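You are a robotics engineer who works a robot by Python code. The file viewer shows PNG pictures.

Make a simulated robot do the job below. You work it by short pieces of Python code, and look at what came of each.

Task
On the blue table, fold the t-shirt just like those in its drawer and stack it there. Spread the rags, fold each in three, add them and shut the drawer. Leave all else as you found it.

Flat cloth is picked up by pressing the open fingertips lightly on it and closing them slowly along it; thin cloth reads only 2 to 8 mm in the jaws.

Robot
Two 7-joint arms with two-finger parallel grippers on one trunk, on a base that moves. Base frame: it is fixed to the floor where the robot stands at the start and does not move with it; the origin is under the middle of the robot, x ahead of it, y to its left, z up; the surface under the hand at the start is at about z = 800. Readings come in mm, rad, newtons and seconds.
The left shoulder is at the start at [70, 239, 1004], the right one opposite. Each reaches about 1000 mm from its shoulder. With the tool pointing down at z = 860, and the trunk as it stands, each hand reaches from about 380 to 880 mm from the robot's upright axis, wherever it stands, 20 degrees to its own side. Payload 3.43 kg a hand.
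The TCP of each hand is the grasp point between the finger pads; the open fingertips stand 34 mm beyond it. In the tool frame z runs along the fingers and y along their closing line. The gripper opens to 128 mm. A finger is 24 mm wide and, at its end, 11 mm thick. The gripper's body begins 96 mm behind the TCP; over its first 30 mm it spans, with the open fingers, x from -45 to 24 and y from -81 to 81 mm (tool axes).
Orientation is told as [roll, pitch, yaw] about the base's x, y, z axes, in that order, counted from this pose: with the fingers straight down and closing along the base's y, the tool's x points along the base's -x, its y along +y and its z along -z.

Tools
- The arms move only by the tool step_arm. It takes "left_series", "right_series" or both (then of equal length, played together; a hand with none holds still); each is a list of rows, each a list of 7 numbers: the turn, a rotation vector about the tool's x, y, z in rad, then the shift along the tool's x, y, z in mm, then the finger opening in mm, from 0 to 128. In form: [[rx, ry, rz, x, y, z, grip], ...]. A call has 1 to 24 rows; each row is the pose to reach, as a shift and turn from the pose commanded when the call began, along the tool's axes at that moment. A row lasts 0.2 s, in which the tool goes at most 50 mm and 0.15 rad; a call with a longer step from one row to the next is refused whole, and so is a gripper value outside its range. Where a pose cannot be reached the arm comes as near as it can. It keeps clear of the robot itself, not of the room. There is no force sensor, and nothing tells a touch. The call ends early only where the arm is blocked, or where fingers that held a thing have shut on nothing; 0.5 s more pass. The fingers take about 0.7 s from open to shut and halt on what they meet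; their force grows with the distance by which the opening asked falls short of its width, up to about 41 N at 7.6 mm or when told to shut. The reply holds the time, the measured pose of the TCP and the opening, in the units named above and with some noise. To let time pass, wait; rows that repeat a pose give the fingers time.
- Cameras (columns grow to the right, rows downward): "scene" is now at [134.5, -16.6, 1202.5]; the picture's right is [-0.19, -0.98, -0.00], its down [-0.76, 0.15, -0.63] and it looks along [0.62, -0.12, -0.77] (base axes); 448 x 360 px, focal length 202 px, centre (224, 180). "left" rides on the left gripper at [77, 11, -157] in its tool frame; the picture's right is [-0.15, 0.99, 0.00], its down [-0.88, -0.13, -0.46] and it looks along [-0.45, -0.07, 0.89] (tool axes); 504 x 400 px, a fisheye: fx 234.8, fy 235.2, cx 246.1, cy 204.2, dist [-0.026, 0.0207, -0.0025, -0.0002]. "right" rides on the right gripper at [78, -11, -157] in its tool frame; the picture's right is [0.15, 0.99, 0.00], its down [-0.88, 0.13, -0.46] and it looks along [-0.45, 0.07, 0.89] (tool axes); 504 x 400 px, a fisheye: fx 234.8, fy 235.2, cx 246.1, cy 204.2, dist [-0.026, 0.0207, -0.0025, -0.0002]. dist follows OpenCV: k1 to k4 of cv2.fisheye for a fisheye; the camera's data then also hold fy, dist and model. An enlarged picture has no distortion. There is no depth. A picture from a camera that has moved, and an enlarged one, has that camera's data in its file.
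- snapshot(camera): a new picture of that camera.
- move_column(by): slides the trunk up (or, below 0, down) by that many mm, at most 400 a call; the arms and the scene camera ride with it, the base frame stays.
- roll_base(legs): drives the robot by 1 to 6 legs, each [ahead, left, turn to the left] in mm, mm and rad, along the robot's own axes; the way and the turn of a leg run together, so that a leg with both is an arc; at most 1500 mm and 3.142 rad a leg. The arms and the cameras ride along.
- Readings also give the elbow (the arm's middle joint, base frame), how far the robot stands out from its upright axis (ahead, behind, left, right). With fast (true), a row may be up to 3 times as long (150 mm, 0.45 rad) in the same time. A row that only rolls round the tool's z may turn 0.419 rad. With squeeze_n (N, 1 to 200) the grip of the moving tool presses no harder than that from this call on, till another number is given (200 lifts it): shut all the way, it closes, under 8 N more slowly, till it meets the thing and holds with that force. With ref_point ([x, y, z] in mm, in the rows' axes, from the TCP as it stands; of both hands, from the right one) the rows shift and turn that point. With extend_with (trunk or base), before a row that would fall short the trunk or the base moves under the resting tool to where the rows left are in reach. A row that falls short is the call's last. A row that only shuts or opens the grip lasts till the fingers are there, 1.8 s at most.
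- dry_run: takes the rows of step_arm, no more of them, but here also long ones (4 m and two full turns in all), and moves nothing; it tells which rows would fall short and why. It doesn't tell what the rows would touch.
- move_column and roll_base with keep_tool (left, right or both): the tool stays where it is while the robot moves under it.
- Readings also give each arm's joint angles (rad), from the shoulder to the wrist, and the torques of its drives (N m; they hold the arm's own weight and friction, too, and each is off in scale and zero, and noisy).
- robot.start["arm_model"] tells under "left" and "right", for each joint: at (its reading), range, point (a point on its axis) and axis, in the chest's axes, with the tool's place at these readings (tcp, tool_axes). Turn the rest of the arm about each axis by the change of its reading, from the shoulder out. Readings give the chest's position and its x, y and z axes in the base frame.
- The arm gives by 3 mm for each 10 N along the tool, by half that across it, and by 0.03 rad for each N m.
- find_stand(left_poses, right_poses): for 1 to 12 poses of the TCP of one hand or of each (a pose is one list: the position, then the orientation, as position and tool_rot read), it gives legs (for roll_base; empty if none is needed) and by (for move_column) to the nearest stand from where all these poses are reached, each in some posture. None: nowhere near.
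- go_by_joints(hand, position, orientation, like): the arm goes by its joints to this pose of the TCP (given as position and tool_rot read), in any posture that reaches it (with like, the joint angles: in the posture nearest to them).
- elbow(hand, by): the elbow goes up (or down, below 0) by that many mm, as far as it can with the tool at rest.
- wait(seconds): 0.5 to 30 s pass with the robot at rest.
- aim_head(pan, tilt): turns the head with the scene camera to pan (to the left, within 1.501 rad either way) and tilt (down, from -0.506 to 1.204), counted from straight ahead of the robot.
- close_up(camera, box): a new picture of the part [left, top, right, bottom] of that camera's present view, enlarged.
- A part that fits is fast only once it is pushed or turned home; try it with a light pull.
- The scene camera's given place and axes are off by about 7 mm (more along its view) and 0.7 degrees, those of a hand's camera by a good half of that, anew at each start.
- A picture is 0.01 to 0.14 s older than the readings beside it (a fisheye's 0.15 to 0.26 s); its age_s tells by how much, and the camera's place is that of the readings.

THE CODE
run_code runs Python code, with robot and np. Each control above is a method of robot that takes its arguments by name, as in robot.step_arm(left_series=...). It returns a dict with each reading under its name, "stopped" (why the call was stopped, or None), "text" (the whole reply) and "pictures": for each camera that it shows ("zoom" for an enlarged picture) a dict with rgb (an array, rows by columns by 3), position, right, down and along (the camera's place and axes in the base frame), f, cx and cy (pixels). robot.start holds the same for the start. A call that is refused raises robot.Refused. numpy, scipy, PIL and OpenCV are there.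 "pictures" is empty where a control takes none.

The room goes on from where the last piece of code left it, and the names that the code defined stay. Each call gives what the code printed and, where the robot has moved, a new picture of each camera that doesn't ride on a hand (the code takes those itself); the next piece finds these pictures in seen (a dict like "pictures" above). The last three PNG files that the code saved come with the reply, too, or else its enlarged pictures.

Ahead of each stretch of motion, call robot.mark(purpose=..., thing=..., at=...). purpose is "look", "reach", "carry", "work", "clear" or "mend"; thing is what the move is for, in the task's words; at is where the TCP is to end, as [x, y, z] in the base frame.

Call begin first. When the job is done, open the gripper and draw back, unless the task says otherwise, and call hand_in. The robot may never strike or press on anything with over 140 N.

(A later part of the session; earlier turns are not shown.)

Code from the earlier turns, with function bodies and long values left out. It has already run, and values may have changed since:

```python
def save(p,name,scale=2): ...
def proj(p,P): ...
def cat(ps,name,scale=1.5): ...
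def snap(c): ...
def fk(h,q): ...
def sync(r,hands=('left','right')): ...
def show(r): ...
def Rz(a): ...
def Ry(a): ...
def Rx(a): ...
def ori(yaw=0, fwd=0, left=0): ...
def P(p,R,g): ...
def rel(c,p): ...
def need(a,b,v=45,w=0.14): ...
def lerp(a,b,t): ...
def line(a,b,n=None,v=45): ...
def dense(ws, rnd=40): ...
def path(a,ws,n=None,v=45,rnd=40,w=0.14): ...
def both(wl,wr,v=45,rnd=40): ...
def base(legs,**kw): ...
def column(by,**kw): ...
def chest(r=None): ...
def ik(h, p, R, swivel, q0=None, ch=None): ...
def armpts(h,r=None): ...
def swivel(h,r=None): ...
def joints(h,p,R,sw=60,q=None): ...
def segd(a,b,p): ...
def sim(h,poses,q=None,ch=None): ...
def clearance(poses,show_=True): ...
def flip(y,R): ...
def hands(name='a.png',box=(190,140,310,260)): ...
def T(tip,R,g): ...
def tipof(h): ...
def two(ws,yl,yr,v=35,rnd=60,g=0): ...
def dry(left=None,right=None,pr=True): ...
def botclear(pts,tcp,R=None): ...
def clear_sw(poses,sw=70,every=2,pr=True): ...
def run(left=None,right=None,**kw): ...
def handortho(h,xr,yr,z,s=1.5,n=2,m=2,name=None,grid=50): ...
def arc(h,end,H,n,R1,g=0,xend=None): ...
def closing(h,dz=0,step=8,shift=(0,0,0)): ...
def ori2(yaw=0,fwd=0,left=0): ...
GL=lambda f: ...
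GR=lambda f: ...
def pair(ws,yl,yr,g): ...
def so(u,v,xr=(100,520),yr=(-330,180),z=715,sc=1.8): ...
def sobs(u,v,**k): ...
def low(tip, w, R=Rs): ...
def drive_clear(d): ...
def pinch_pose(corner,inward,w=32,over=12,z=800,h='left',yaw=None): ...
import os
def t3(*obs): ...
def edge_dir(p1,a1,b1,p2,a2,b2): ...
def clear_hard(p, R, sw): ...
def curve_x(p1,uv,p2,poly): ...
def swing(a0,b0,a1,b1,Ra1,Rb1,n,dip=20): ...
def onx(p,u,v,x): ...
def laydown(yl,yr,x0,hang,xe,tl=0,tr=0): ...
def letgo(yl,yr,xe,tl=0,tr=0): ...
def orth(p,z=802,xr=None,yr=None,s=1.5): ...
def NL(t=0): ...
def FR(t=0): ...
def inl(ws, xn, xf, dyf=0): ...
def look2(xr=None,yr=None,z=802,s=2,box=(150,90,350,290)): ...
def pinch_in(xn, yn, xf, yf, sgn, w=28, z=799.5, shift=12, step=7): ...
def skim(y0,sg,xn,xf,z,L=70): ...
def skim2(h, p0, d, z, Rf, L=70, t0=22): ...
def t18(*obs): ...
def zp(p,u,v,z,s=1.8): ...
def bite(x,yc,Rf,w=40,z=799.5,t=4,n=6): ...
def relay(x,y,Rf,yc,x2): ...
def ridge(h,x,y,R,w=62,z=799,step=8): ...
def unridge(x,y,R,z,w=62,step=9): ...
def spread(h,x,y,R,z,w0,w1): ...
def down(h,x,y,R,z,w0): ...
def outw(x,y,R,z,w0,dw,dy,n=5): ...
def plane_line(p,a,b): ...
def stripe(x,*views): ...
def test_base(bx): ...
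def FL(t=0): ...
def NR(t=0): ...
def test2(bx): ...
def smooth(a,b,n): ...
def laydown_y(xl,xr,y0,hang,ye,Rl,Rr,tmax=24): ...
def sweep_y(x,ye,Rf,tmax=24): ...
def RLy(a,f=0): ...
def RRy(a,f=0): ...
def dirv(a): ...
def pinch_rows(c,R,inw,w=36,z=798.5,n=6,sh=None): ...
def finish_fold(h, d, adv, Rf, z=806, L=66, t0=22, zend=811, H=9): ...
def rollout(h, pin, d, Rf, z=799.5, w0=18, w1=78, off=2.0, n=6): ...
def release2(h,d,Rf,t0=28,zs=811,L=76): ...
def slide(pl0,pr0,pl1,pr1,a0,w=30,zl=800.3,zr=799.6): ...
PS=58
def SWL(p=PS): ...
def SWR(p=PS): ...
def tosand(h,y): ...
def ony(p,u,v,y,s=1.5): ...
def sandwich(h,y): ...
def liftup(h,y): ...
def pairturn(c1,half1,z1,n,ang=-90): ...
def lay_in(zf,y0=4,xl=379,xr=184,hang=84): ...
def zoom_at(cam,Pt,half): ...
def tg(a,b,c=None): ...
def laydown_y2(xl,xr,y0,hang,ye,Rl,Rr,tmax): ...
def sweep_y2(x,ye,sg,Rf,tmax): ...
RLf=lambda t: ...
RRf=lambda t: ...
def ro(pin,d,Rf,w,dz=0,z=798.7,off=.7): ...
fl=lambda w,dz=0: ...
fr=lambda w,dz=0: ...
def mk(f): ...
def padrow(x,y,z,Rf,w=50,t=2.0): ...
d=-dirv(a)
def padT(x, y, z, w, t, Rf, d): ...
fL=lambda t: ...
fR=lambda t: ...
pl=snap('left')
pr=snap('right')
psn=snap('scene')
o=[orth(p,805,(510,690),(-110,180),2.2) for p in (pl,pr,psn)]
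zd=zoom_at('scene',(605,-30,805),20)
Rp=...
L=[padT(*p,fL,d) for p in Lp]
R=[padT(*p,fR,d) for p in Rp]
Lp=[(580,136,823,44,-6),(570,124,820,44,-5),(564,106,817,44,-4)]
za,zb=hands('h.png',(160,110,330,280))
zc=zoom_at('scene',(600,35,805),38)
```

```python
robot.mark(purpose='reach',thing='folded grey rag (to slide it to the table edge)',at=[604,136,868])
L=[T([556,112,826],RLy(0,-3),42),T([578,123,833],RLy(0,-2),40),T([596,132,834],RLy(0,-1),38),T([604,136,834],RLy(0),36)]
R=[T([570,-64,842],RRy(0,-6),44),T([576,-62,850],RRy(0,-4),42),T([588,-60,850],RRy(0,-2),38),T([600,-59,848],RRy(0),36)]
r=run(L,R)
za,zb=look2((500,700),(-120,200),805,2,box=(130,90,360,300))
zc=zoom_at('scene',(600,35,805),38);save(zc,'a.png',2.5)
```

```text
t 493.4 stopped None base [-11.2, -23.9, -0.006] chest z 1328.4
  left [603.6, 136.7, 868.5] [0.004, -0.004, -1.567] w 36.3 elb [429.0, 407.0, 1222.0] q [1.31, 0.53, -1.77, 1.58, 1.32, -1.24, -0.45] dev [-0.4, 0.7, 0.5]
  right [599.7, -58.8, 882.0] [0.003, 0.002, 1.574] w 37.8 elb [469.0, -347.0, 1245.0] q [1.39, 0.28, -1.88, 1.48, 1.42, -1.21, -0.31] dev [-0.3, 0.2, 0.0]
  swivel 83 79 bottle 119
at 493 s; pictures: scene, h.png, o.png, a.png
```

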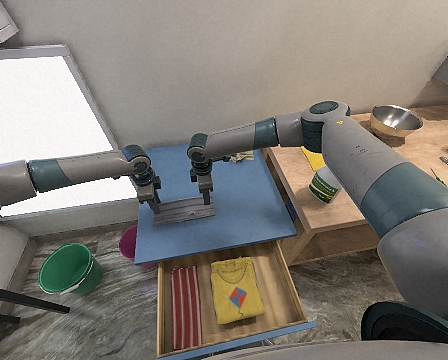

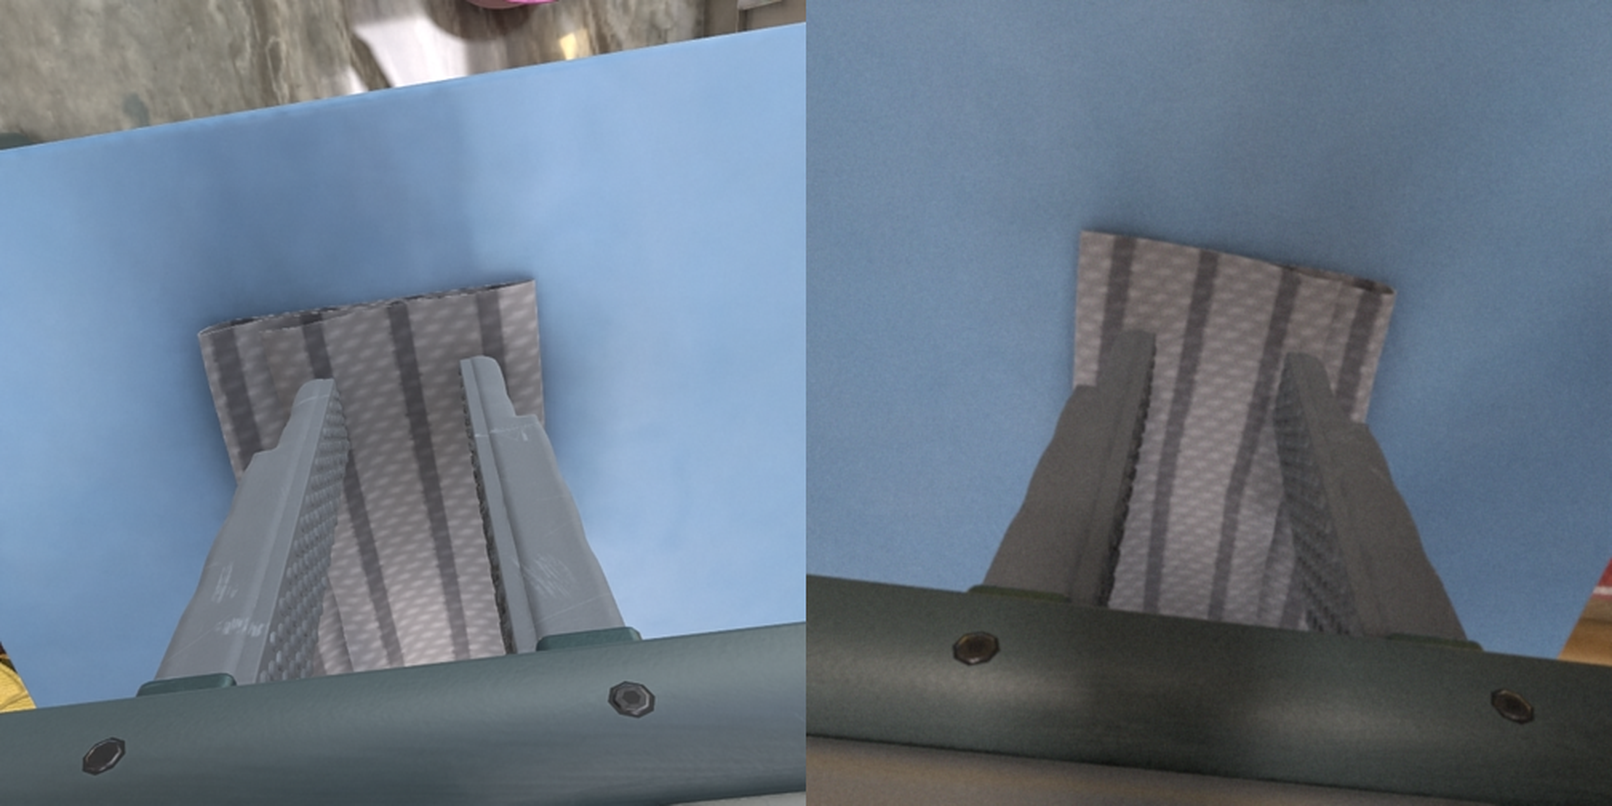

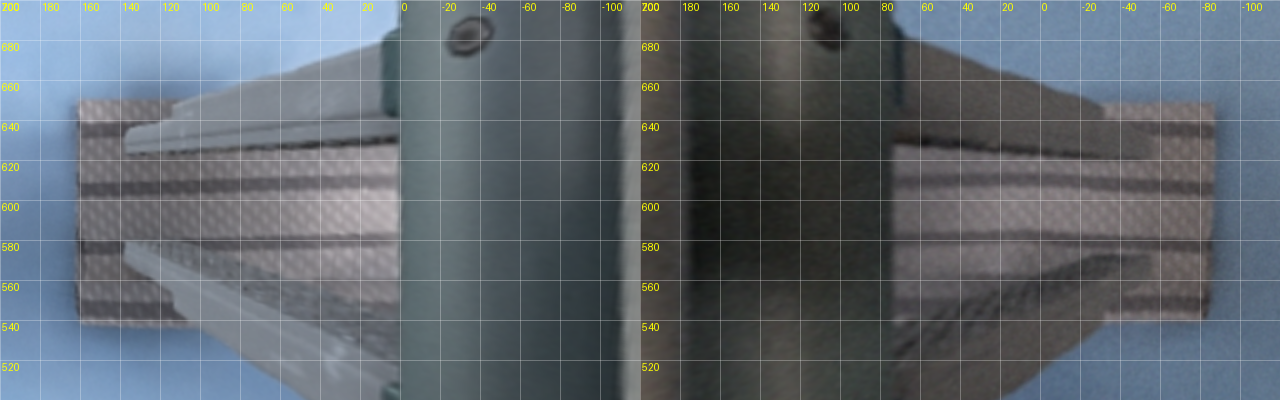

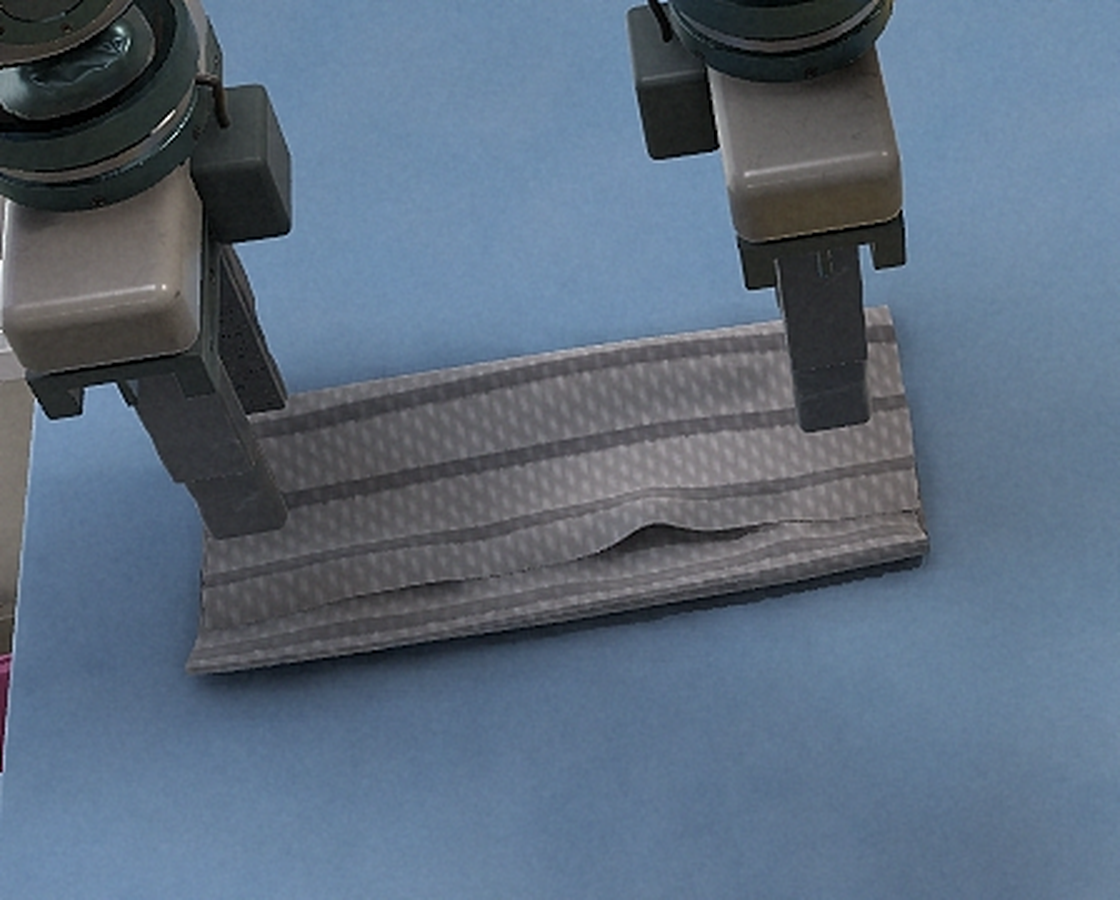

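```python
robot.mark(purpose='carry',thing='folded grey rag (slide it to the table edge)',at=[441,181,834])
dl,dr=slide((612,136),(612,-59),(441,181),(441,-14),0)
dr=[T([606,-59,832],RRy(0),36)]+dr;dl=[T([608,136,826],RLy(0),36)]+dl
r=run(dl,dr)
za,zb=look2((340,540),(-70,230),805,2,box=(110,90,380,300))
zc=zoom_at('scene',(430,85,805),48);save(zc,'a.png',2.5)
```

```text
t 496.3 stopped None base [-11.2, -23.9, -0.006] chest z 1329.8
  left [443.0, 180.4, 837.3] [0.009, -0.005, -1.569] w 30.4 elb [366.0, 488.0, 1199.0] q [1.2, 0.75, -1.86, 2.05, 1.04, -1.24, -0.13] dev [2.0, -0.6, 3.0]
  right [442.2, -14.3, 836.6] [-0.007, -0.003, 1.574] w 29.8 elb [460.0, -329.0, 1199.0] q [1.29, 0.23, -1.96, 1.85, 1.14, -1.23, 0.17] dev [1.2, -0.3, 3.0]
  swivel 81 83 bottle 117
at 497 s; pictures: scene, h.png, o.png, a.png
```

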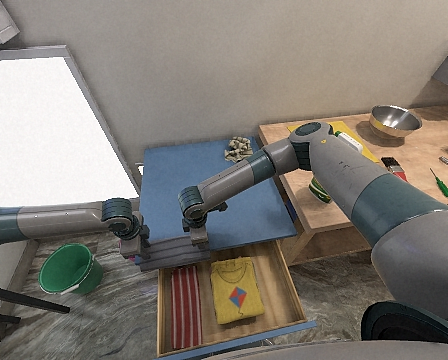

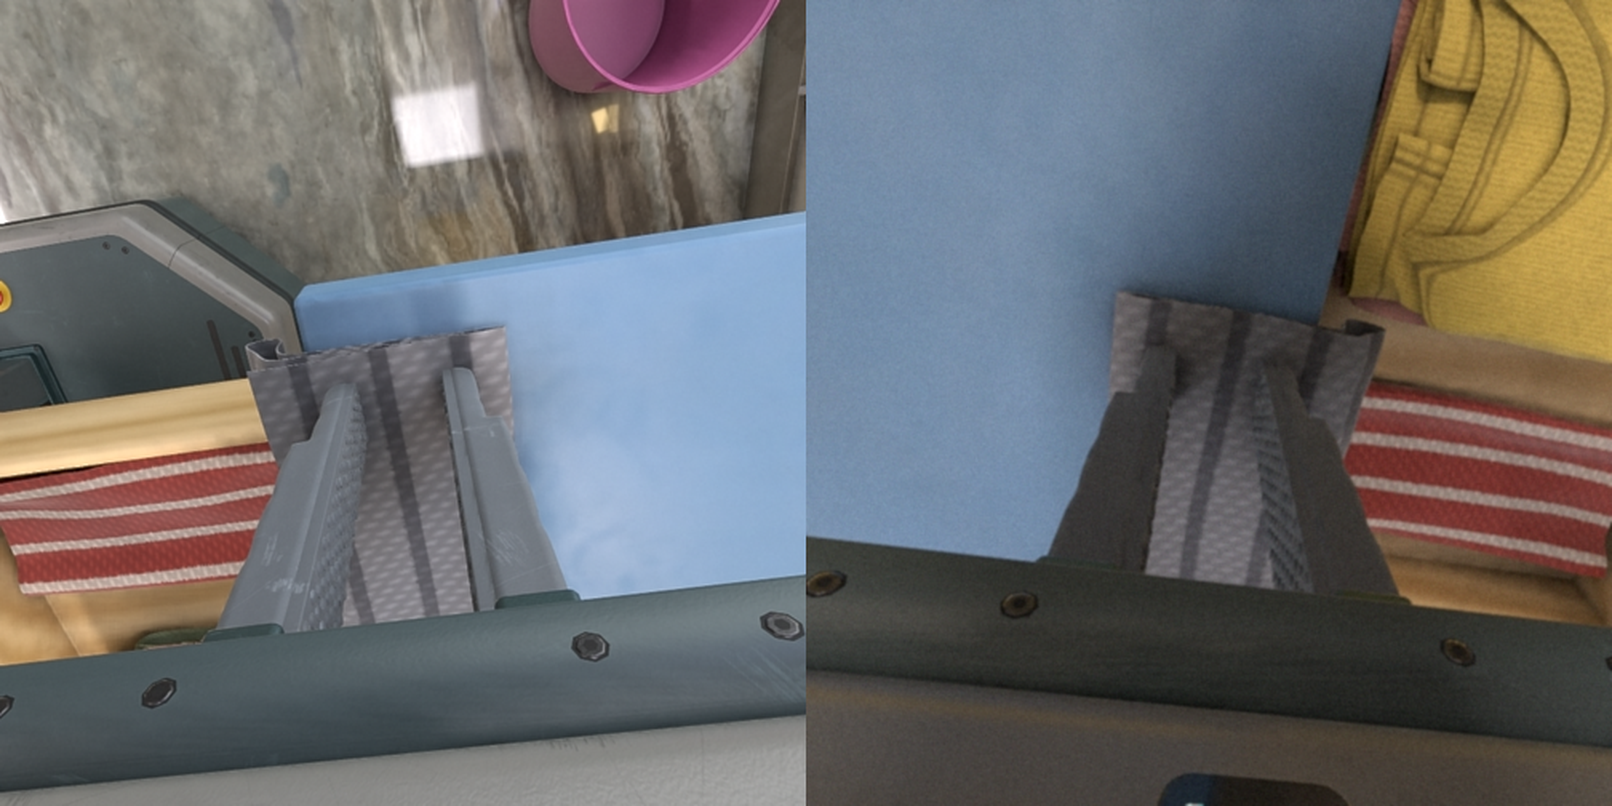

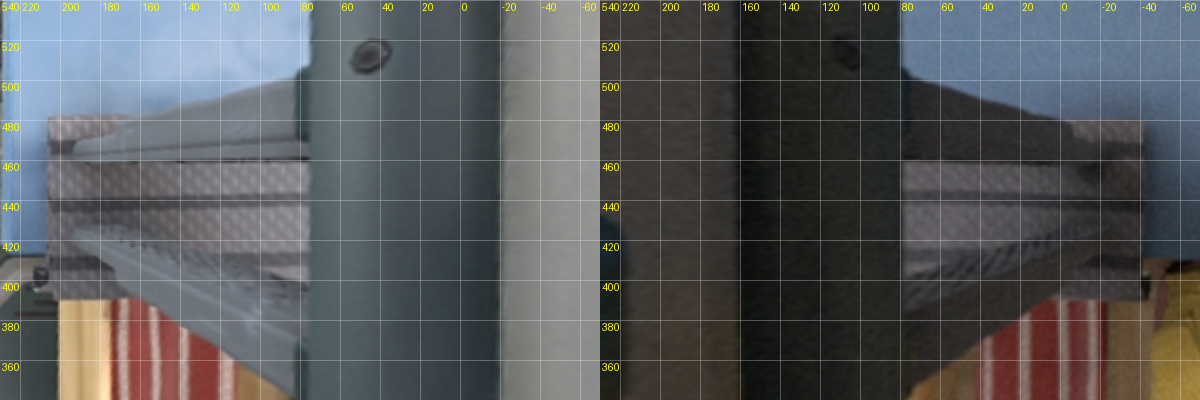

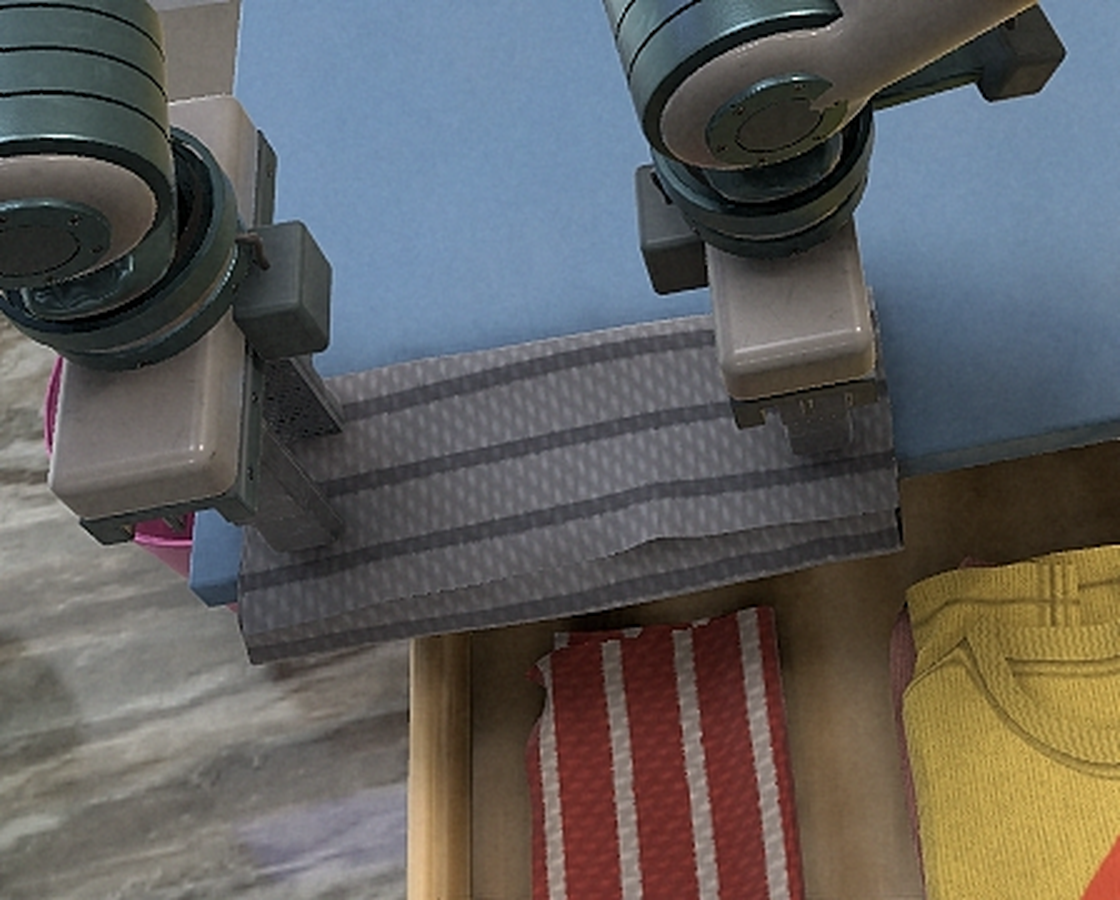

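```python
za=zoom_at('left',(398,206,792),24);zb=zoom_at('right',(398,-42,792),24);cat([za,zb],'h.png',1.8)
for z_,y in((za,206),(zb,-42)):
    print([((x,zz),(proj(z_,(x,y,zz))*1.8).round().tolist()) for x,zz in[(410,800),(390,800),(390,780),(410,780),(400,770)]])
print(PS)
```

```text
[((410, 800), [647.0, 493.0]), ((390, 800), [319.0, 542.0]), ((390, 780), [396.0, 438.0]), ((410, 780), [698.0, 393.0]), ((400, 770), [574.0, 371.0])]
[((410, 800), [260.0, 488.0]), ((390, 800), [597.0, 539.0]), ((390, 780), [519.0, 448.0]), ((410, 780), [211.0, 401.0]), ((400, 770), [337.0, 385.0])]
58
at 497 s; pictures: h.png
```

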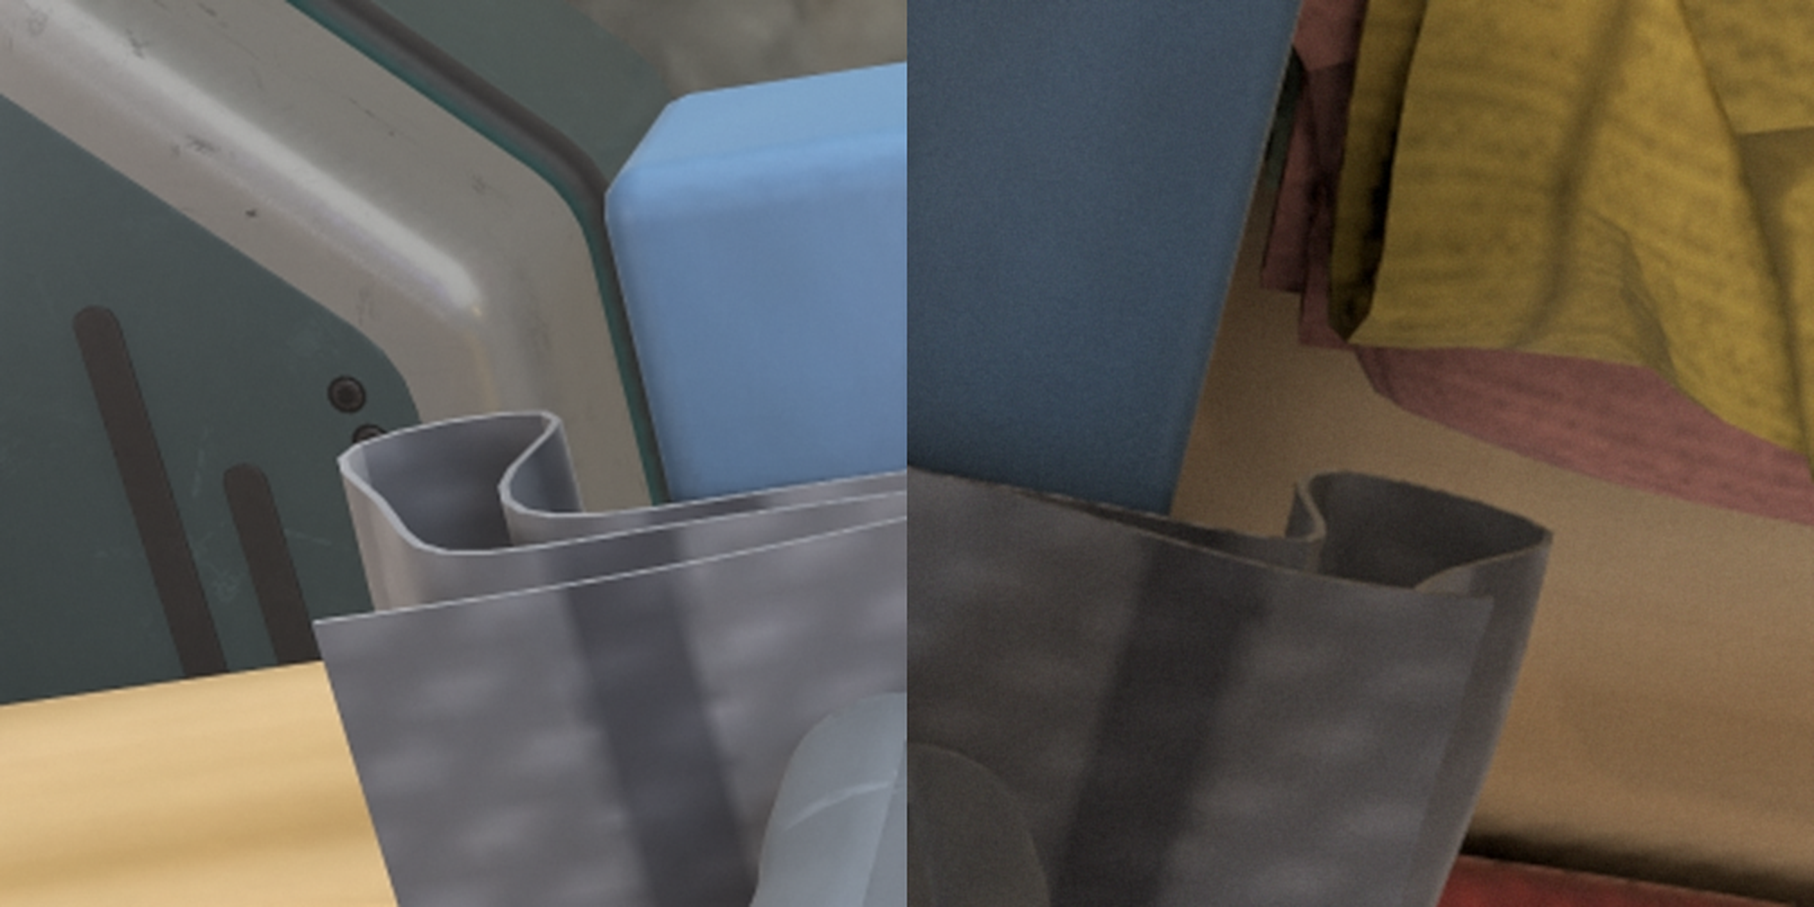

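```python
def sandwich2(h,y):
    R=SWL() if h=='left' else SWR();c=np.array([np.cos(np.radians(58)),0,np.sin(np.radians(58))])
    rows=[(366,771,76),(380,768.5,84),(394,768.5,86),(404,769,86),(405.5,775.5,72),(405.5,781.5,58),(404.5,788,44),(403.5,794,30),(403.5,800.5,16),(405,807.5,0),(405,807.5,0)]
    return [T(np.array([x,y,z])+c*w/2,R,w) for x,z,w in rows]
robot.mark(purpose='reach',thing='folded grey rag (near side)',at=[376,180,826])
S=both(tosand('left',180),tosand('right',-12),v=40,rnd=25)
S['left']+=sandwich2('left',180);S['right']+=sandwich2('right',-12)
print(len(S['left']))
r=run(**S)
za,zb=hands('h.png',(170,120,330,280))
zc=zoom_at('scene',(430,85,805),48);save(zc,'a.png',2.5)
```

```text
19
t 501.4 stopped None base [-11.2, -23.9, -0.006] chest z 1329.1
  left [376.0, 182.8, 825.8] [1.021, -0.047, -1.644] w 3.4 elb [254.0, 506.0, 1077.0] q [0.71, 0.8, -2.1, 2.25, -0.69, -1.57, 0.4] dev [-0.3, -0.2, 0.4]
  right [376.2, -20.1, 825.2] [-1.03, -0.121, 1.765] w 3.4 elb [330.0, -368.0, 1015.0] q [0.76, 0.32, -2.11, 2.11, -0.51, -1.73, 0.38] dev [-0.7, -0.5, 0.1]
  swivel 77 110 bottle 120
at 501 s; pictures: scene, h.png, a.png
```

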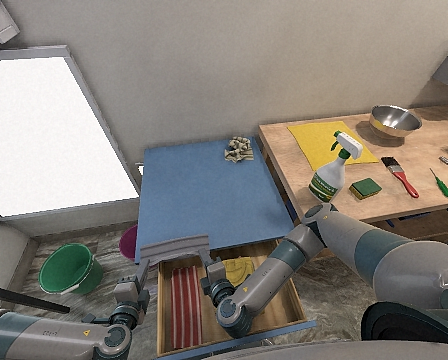

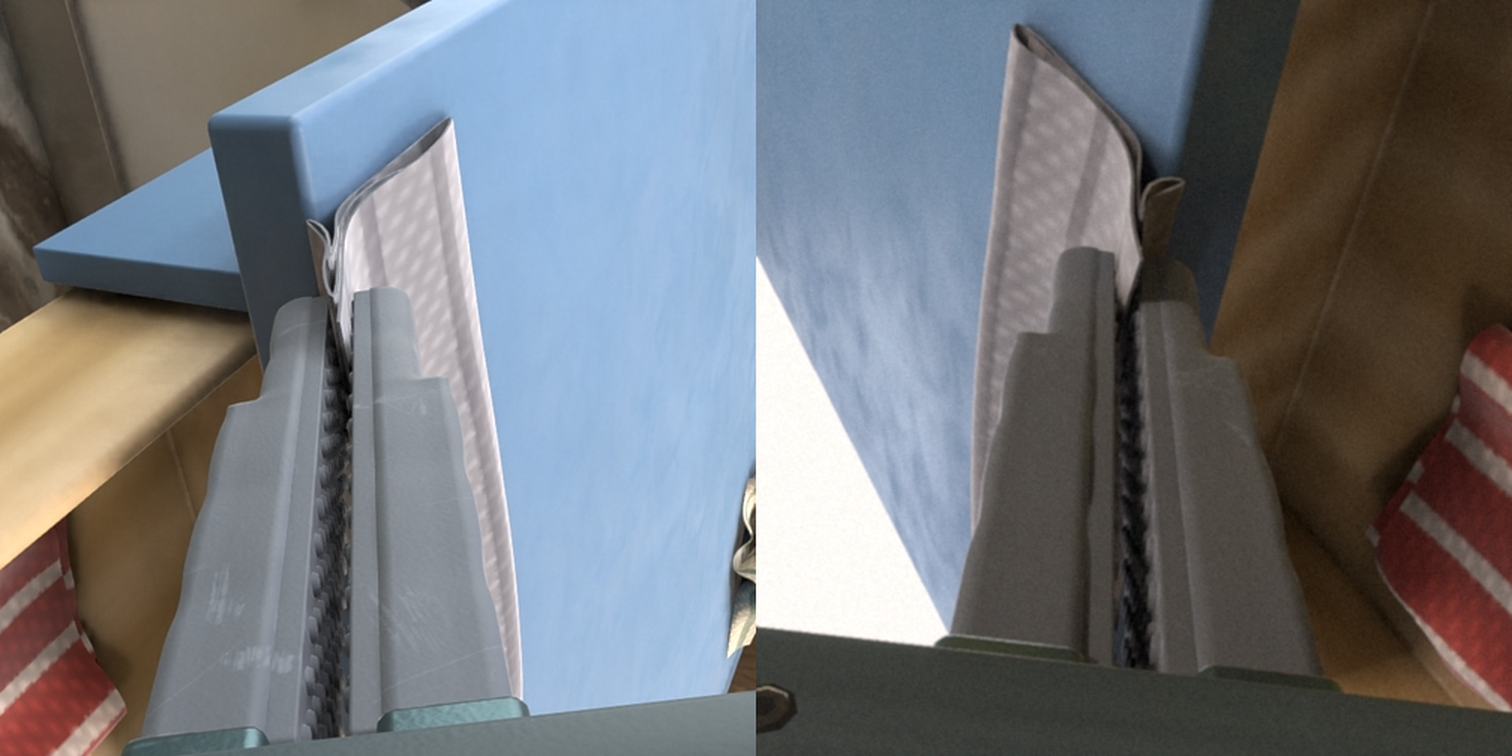

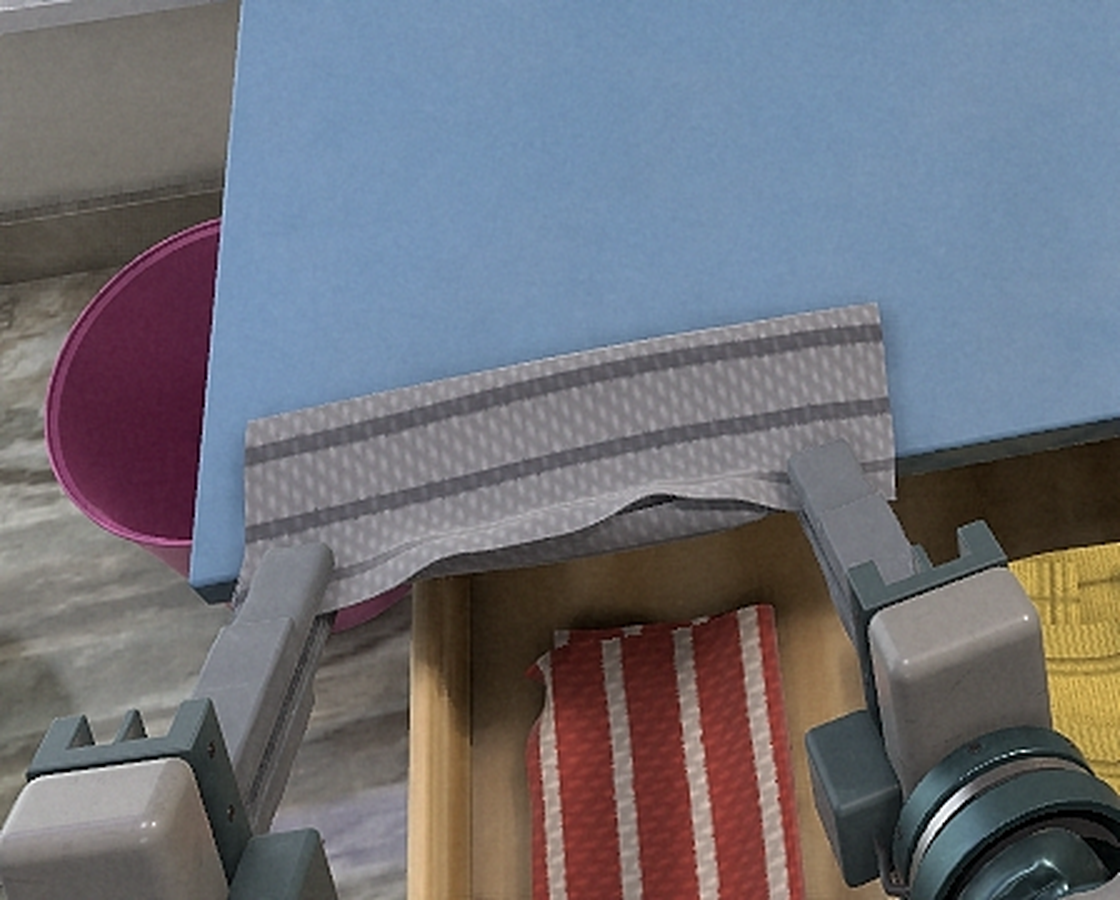

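```python
cc=np.array([np.cos(np.radians(58)),0,np.sin(np.radians(58))])
def byU(h,y,x,z,w): return T(np.array([x,y,z])-cc*w/2,SWL() if h=='left' else SWR(),w)
def byL(h,y,x,z,w): return T(np.array([x,y,z])+cc*w/2,SWL() if h=='left' else SWR(),w)
robot.mark(purpose='mend',thing='folded grey rag (straighten the tucked fold)',at=[389,180,808])
def rows(h,y,zp): return [byU(h,y,*p) for p in [(409,813,22),(414,812,46),(415,806,46),(415,zp,46),(423,zp,46),(432,zp,46),(432,zp,46),(431,812,46)]]
r=run(rows('left',180,801.3),rows('right',-12,800.6))
za,zb=hands('h.png',(150,100,350,300))
zc=zoom_at('scene',(430,85,805),48);save(zc,'a.png',2.5)
```

```text
t 503.8 stopped None base [-11.2, -23.9, -0.006] chest z 1329.2
  left [389.7, 183.2, 810.3] [1.012, -0.047, -1.644] w 45.9 elb [255.0, 504.0, 1076.0] q [0.71, 0.79, -2.08, 2.2, -0.67, -1.52, 0.42] dev [-0.4, 0.2, -0.1]
  right [390.0, -19.8, 810.2] [-1.028, -0.12, 1.764] w 46.2 elb [324.0, -374.0, 1013.0] q [0.74, 0.34, -2.08, 2.05, -0.51, -1.66, 0.38] dev [-0.7, -0.2, 0.1]
  swivel 77 110 bottle 121
at 504 s; pictures: scene, h.png, a.png
```

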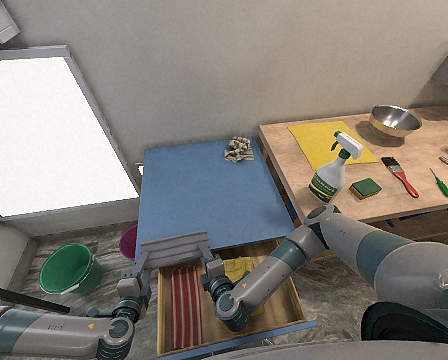

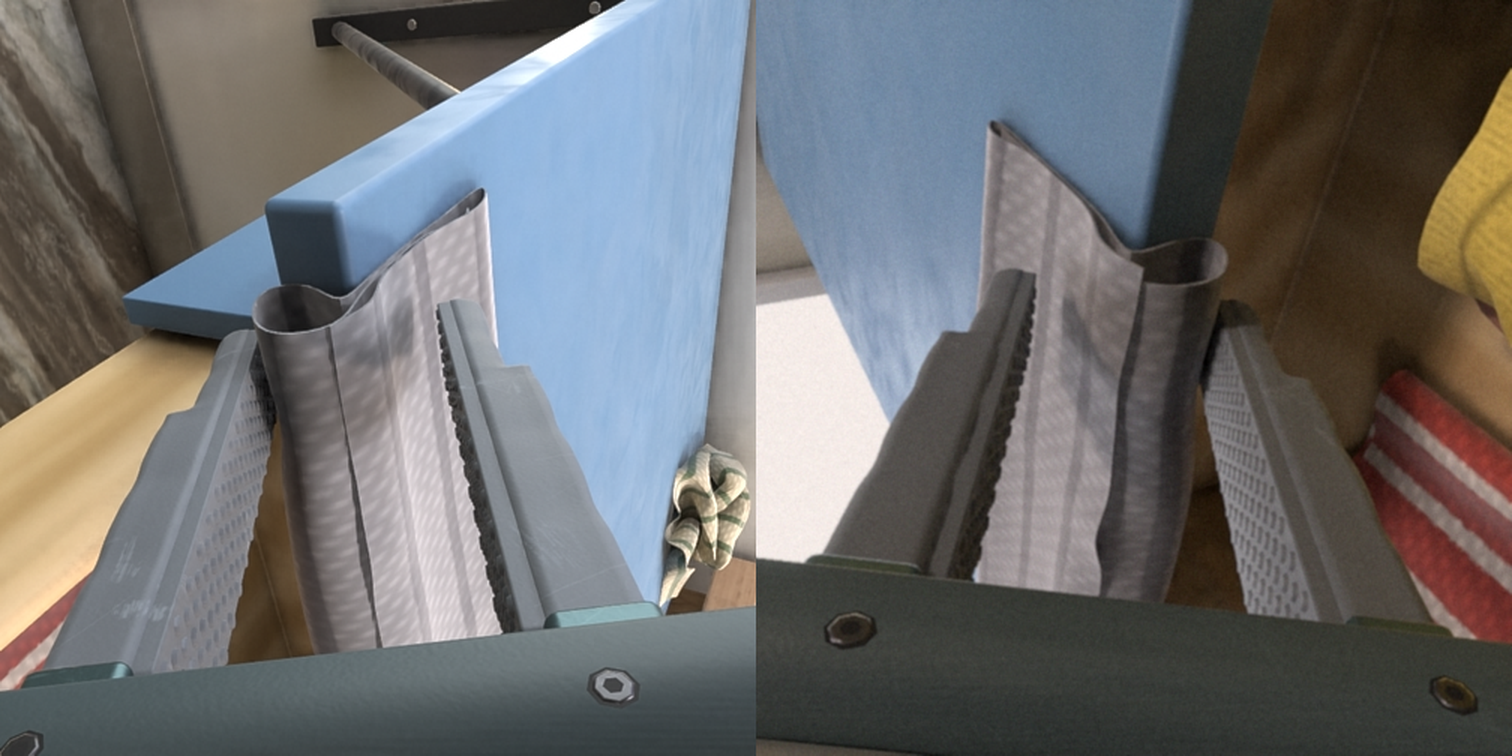

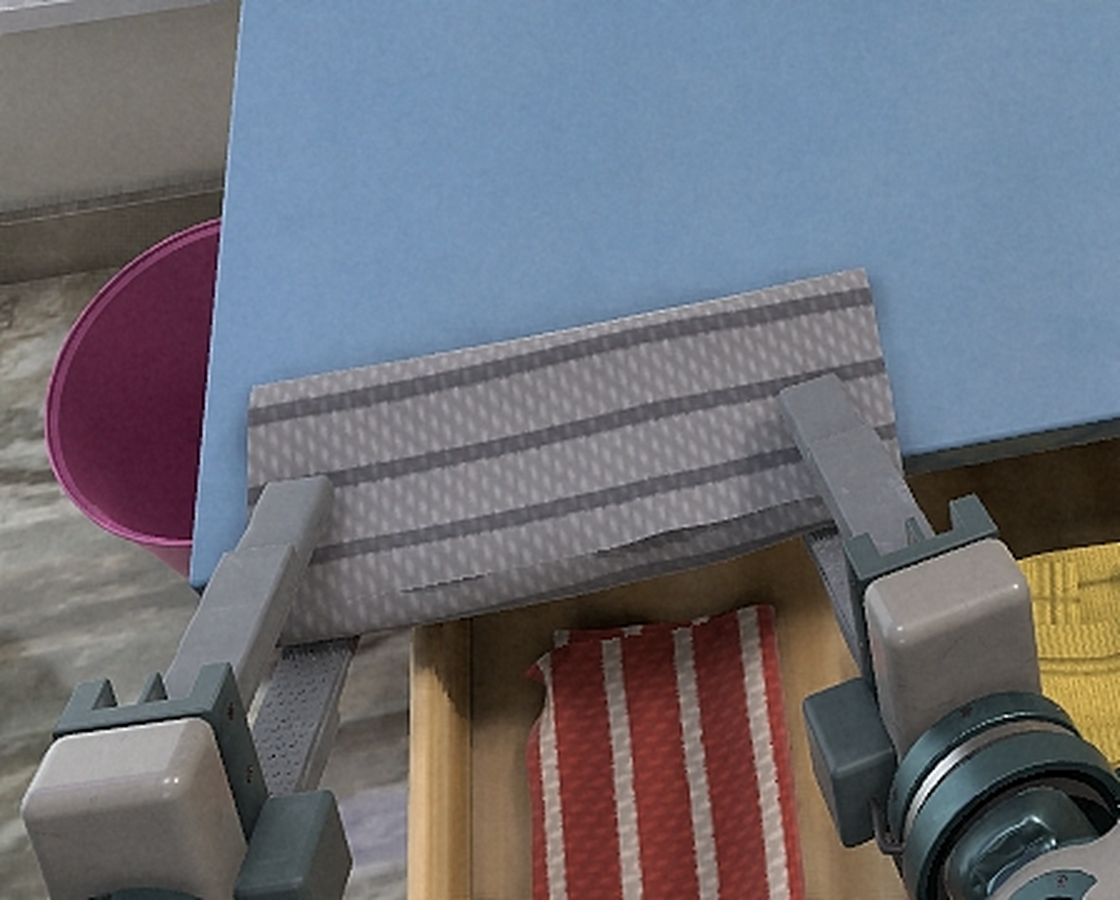

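```python
print([ony(za,u,v,206).tolist() for u,v in [(341,297),(320,292),(290,285),(265,290),(253,315),(275,331),(325,328),(350,305),(484,190)]])
print([ony(zb,u-756,v,-42).tolist() for u,v in [(1140,250),(1170,245),(1205,238),(1227,262),(1205,282),(1150,280),(1143,267),(995,122)]])
print(ony(za,342,203,222),ony(za,268,205,222))
za2=zoom_at('left',(400,206,797),26);zb2=zoom_at('right',(400,-42,797),26);cat([za2,zb2],'h.png',1.8)
```

```text
[[403.2, 206.0, 802.0], [404.3, 206.0, 795.3], [406.0, 206.0, 785.1], [401.9, 206.0, 780.3], [389.7, 206.0, 786.2], [384.5, 206.0, 796.6], [388.8, 206.0, 807.1], [400.1, 206.0, 806.5], [477.8, 206.0, 805.1]]
[[407.1, -42.0, 798.6], [407.1, -42.0, 790.3], [407.5, -42.0, 779.8], [396.5, -42.0, 781.2], [390.9, -42.0, 791.5], [395.3, -42.0, 803.2], [400.4, -42.0, 801.8], [482.2, -42.0, 802.6]]
[420.6 222.  794.2] [416.7 222.  774.2]
at 504 s; pictures: h.png
```

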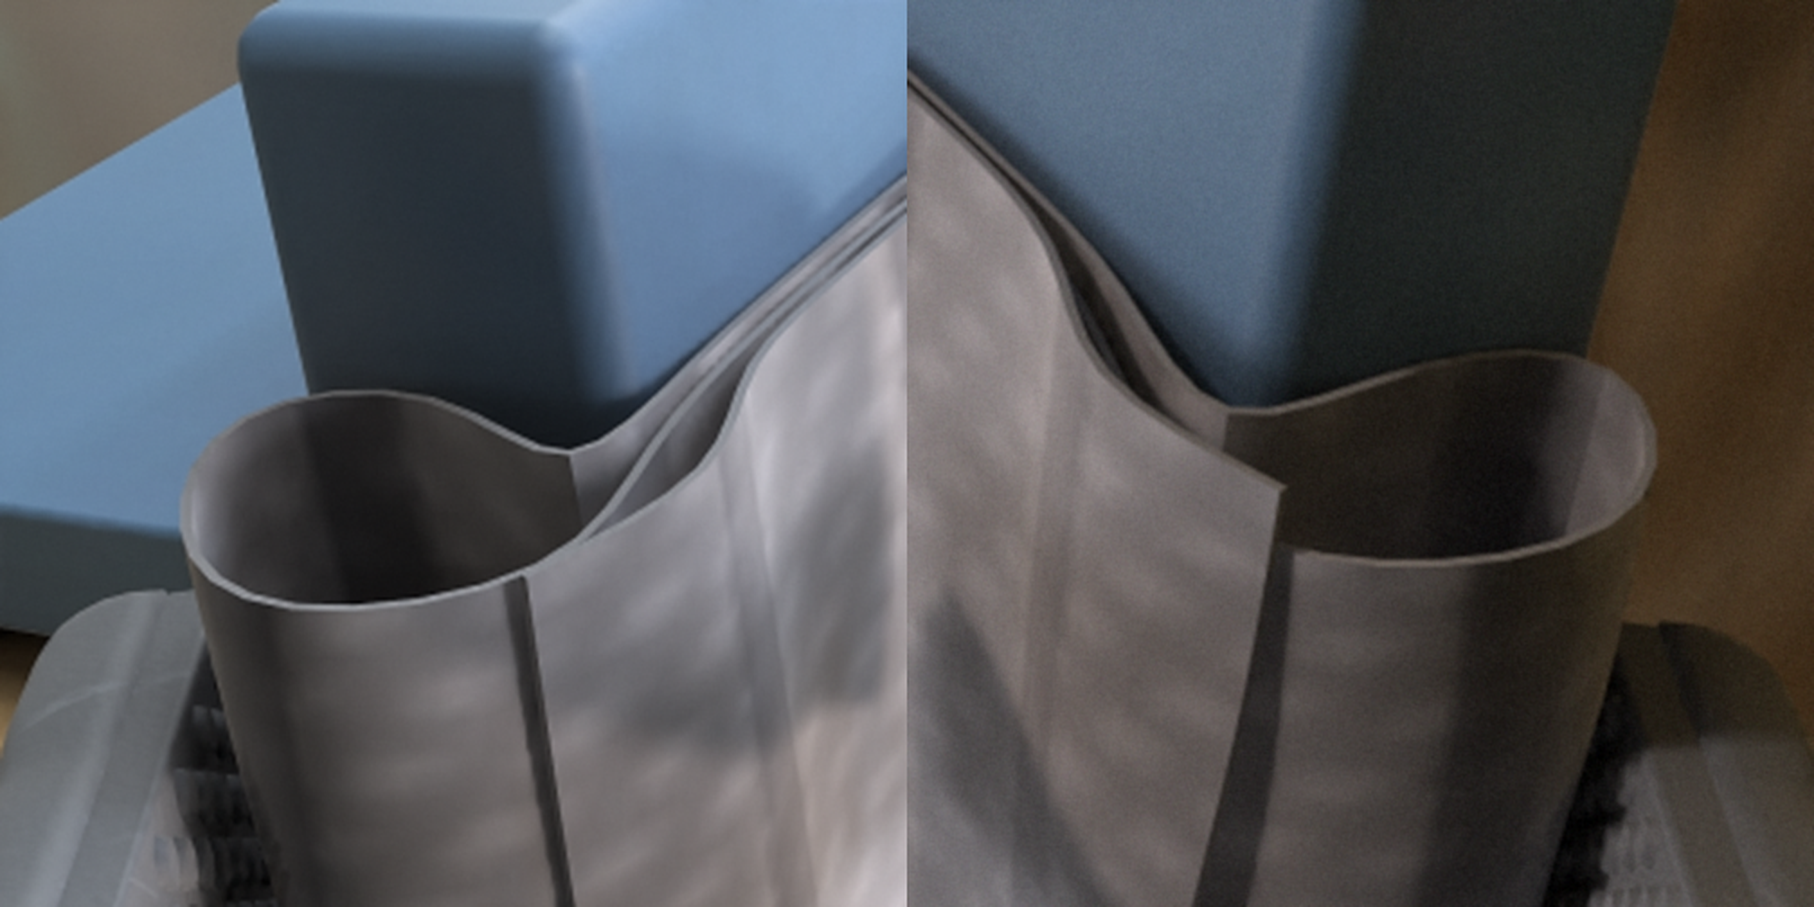

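```python
robot.mark(purpose='reach',thing='folded grey rag (near side)',at=[375,180,829])
def rows(h,y): return [byL(h,y,*p) for p in [(408,774,48),(405,779,44),(401,784,40),(398,790,36),(396,797,33)]]
r=run(rows('left',180),rows('right',-12))
za,zb=hands('h.png',(170,120,330,280))
zc=zoom_at('scene',(430,85,805),48);save(zc,'a.png',2.5)
```

```text
t 505.4 stopped None base [-11.2, -23.9, -0.006] chest z 1328.7
  left [375.1, 183.1, 828.5] [1.018, -0.051, -1.644] w 32.9 elb [252.0, 508.0, 1077.0] q [0.71, 0.81, -2.09, 2.26, -0.69, -1.57, 0.39] dev [-0.9, 0.1, -0.4]
  right [375.6, -19.3, 829.0] [-1.025, -0.12, 1.764] w 33.2 elb [322.0, -374.0, 1011.0] q [0.73, 0.33, -2.07, 2.12, -0.52, -1.72, 0.34] dev [-1.0, 0.3, 0.5]
  swivel 77 113 bottle 123
at 505 s; pictures: scene, h.png, a.png
```

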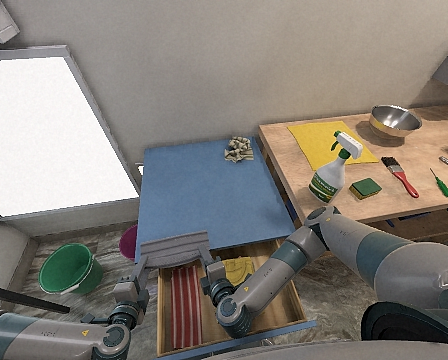

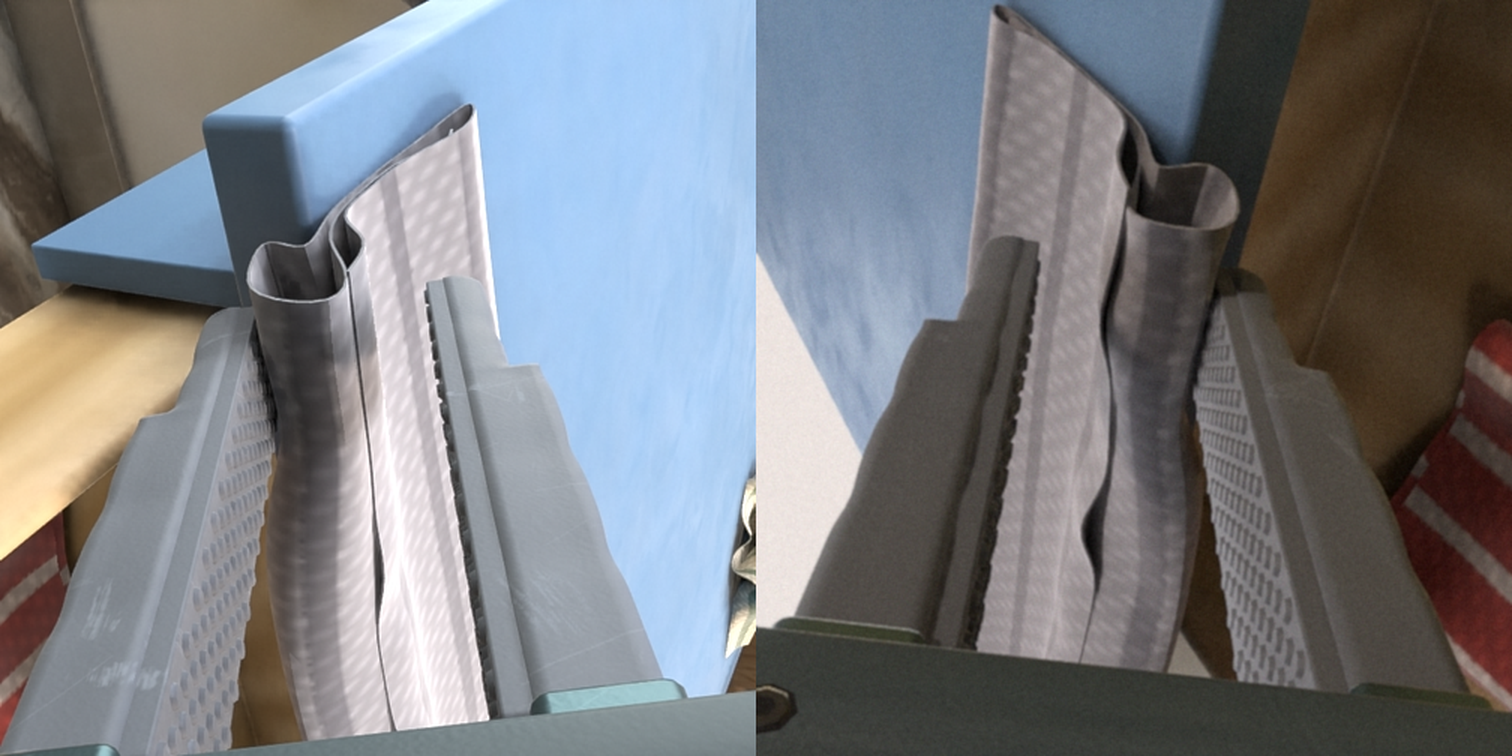

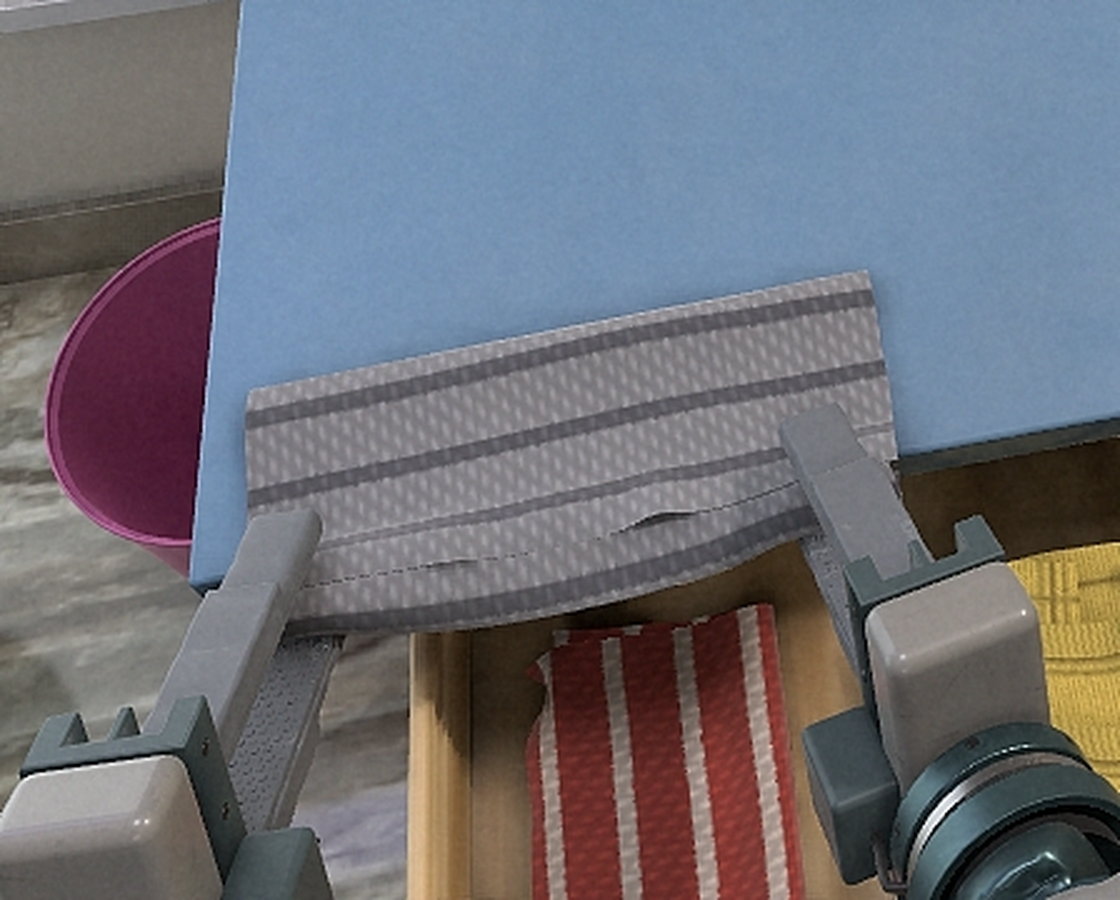

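```python
def rows(h,y): return [byL(h,y,*p) for p in [(395,802,30),(395,807,27)]]
r=run(rows('left',180),rows('right',-12))
za2=zoom_at('left',(395,206,812),30);zb2=zoom_at('right',(395,-42,812),30);cat([za2,zb2],'h.png',1.8)
```

```text
t 506.2 stopped None base [-11.2, -23.9, -0.006] chest z 1328.7
  left [372.8, 183.4, 836.1] [1.016, -0.052, -1.644] w 27.0 elb [251.0, 510.0, 1079.0] q [0.71, 0.81, -2.09, 2.29, -0.69, -1.58, 0.38] dev [-0.6, 0.4, -0.3]
  right [373.1, -20.0, 836.0] [-1.023, -0.12, 1.764] w 27.3 elb [322.0, -374.0, 1011.0] q [0.73, 0.34, -2.07, 2.14, -0.52, -1.73, 0.32] dev [-1.0, -0.4, -0.0]
  swivel 77 113 bottle 122
at 506 s; pictures: scene, h.png
```

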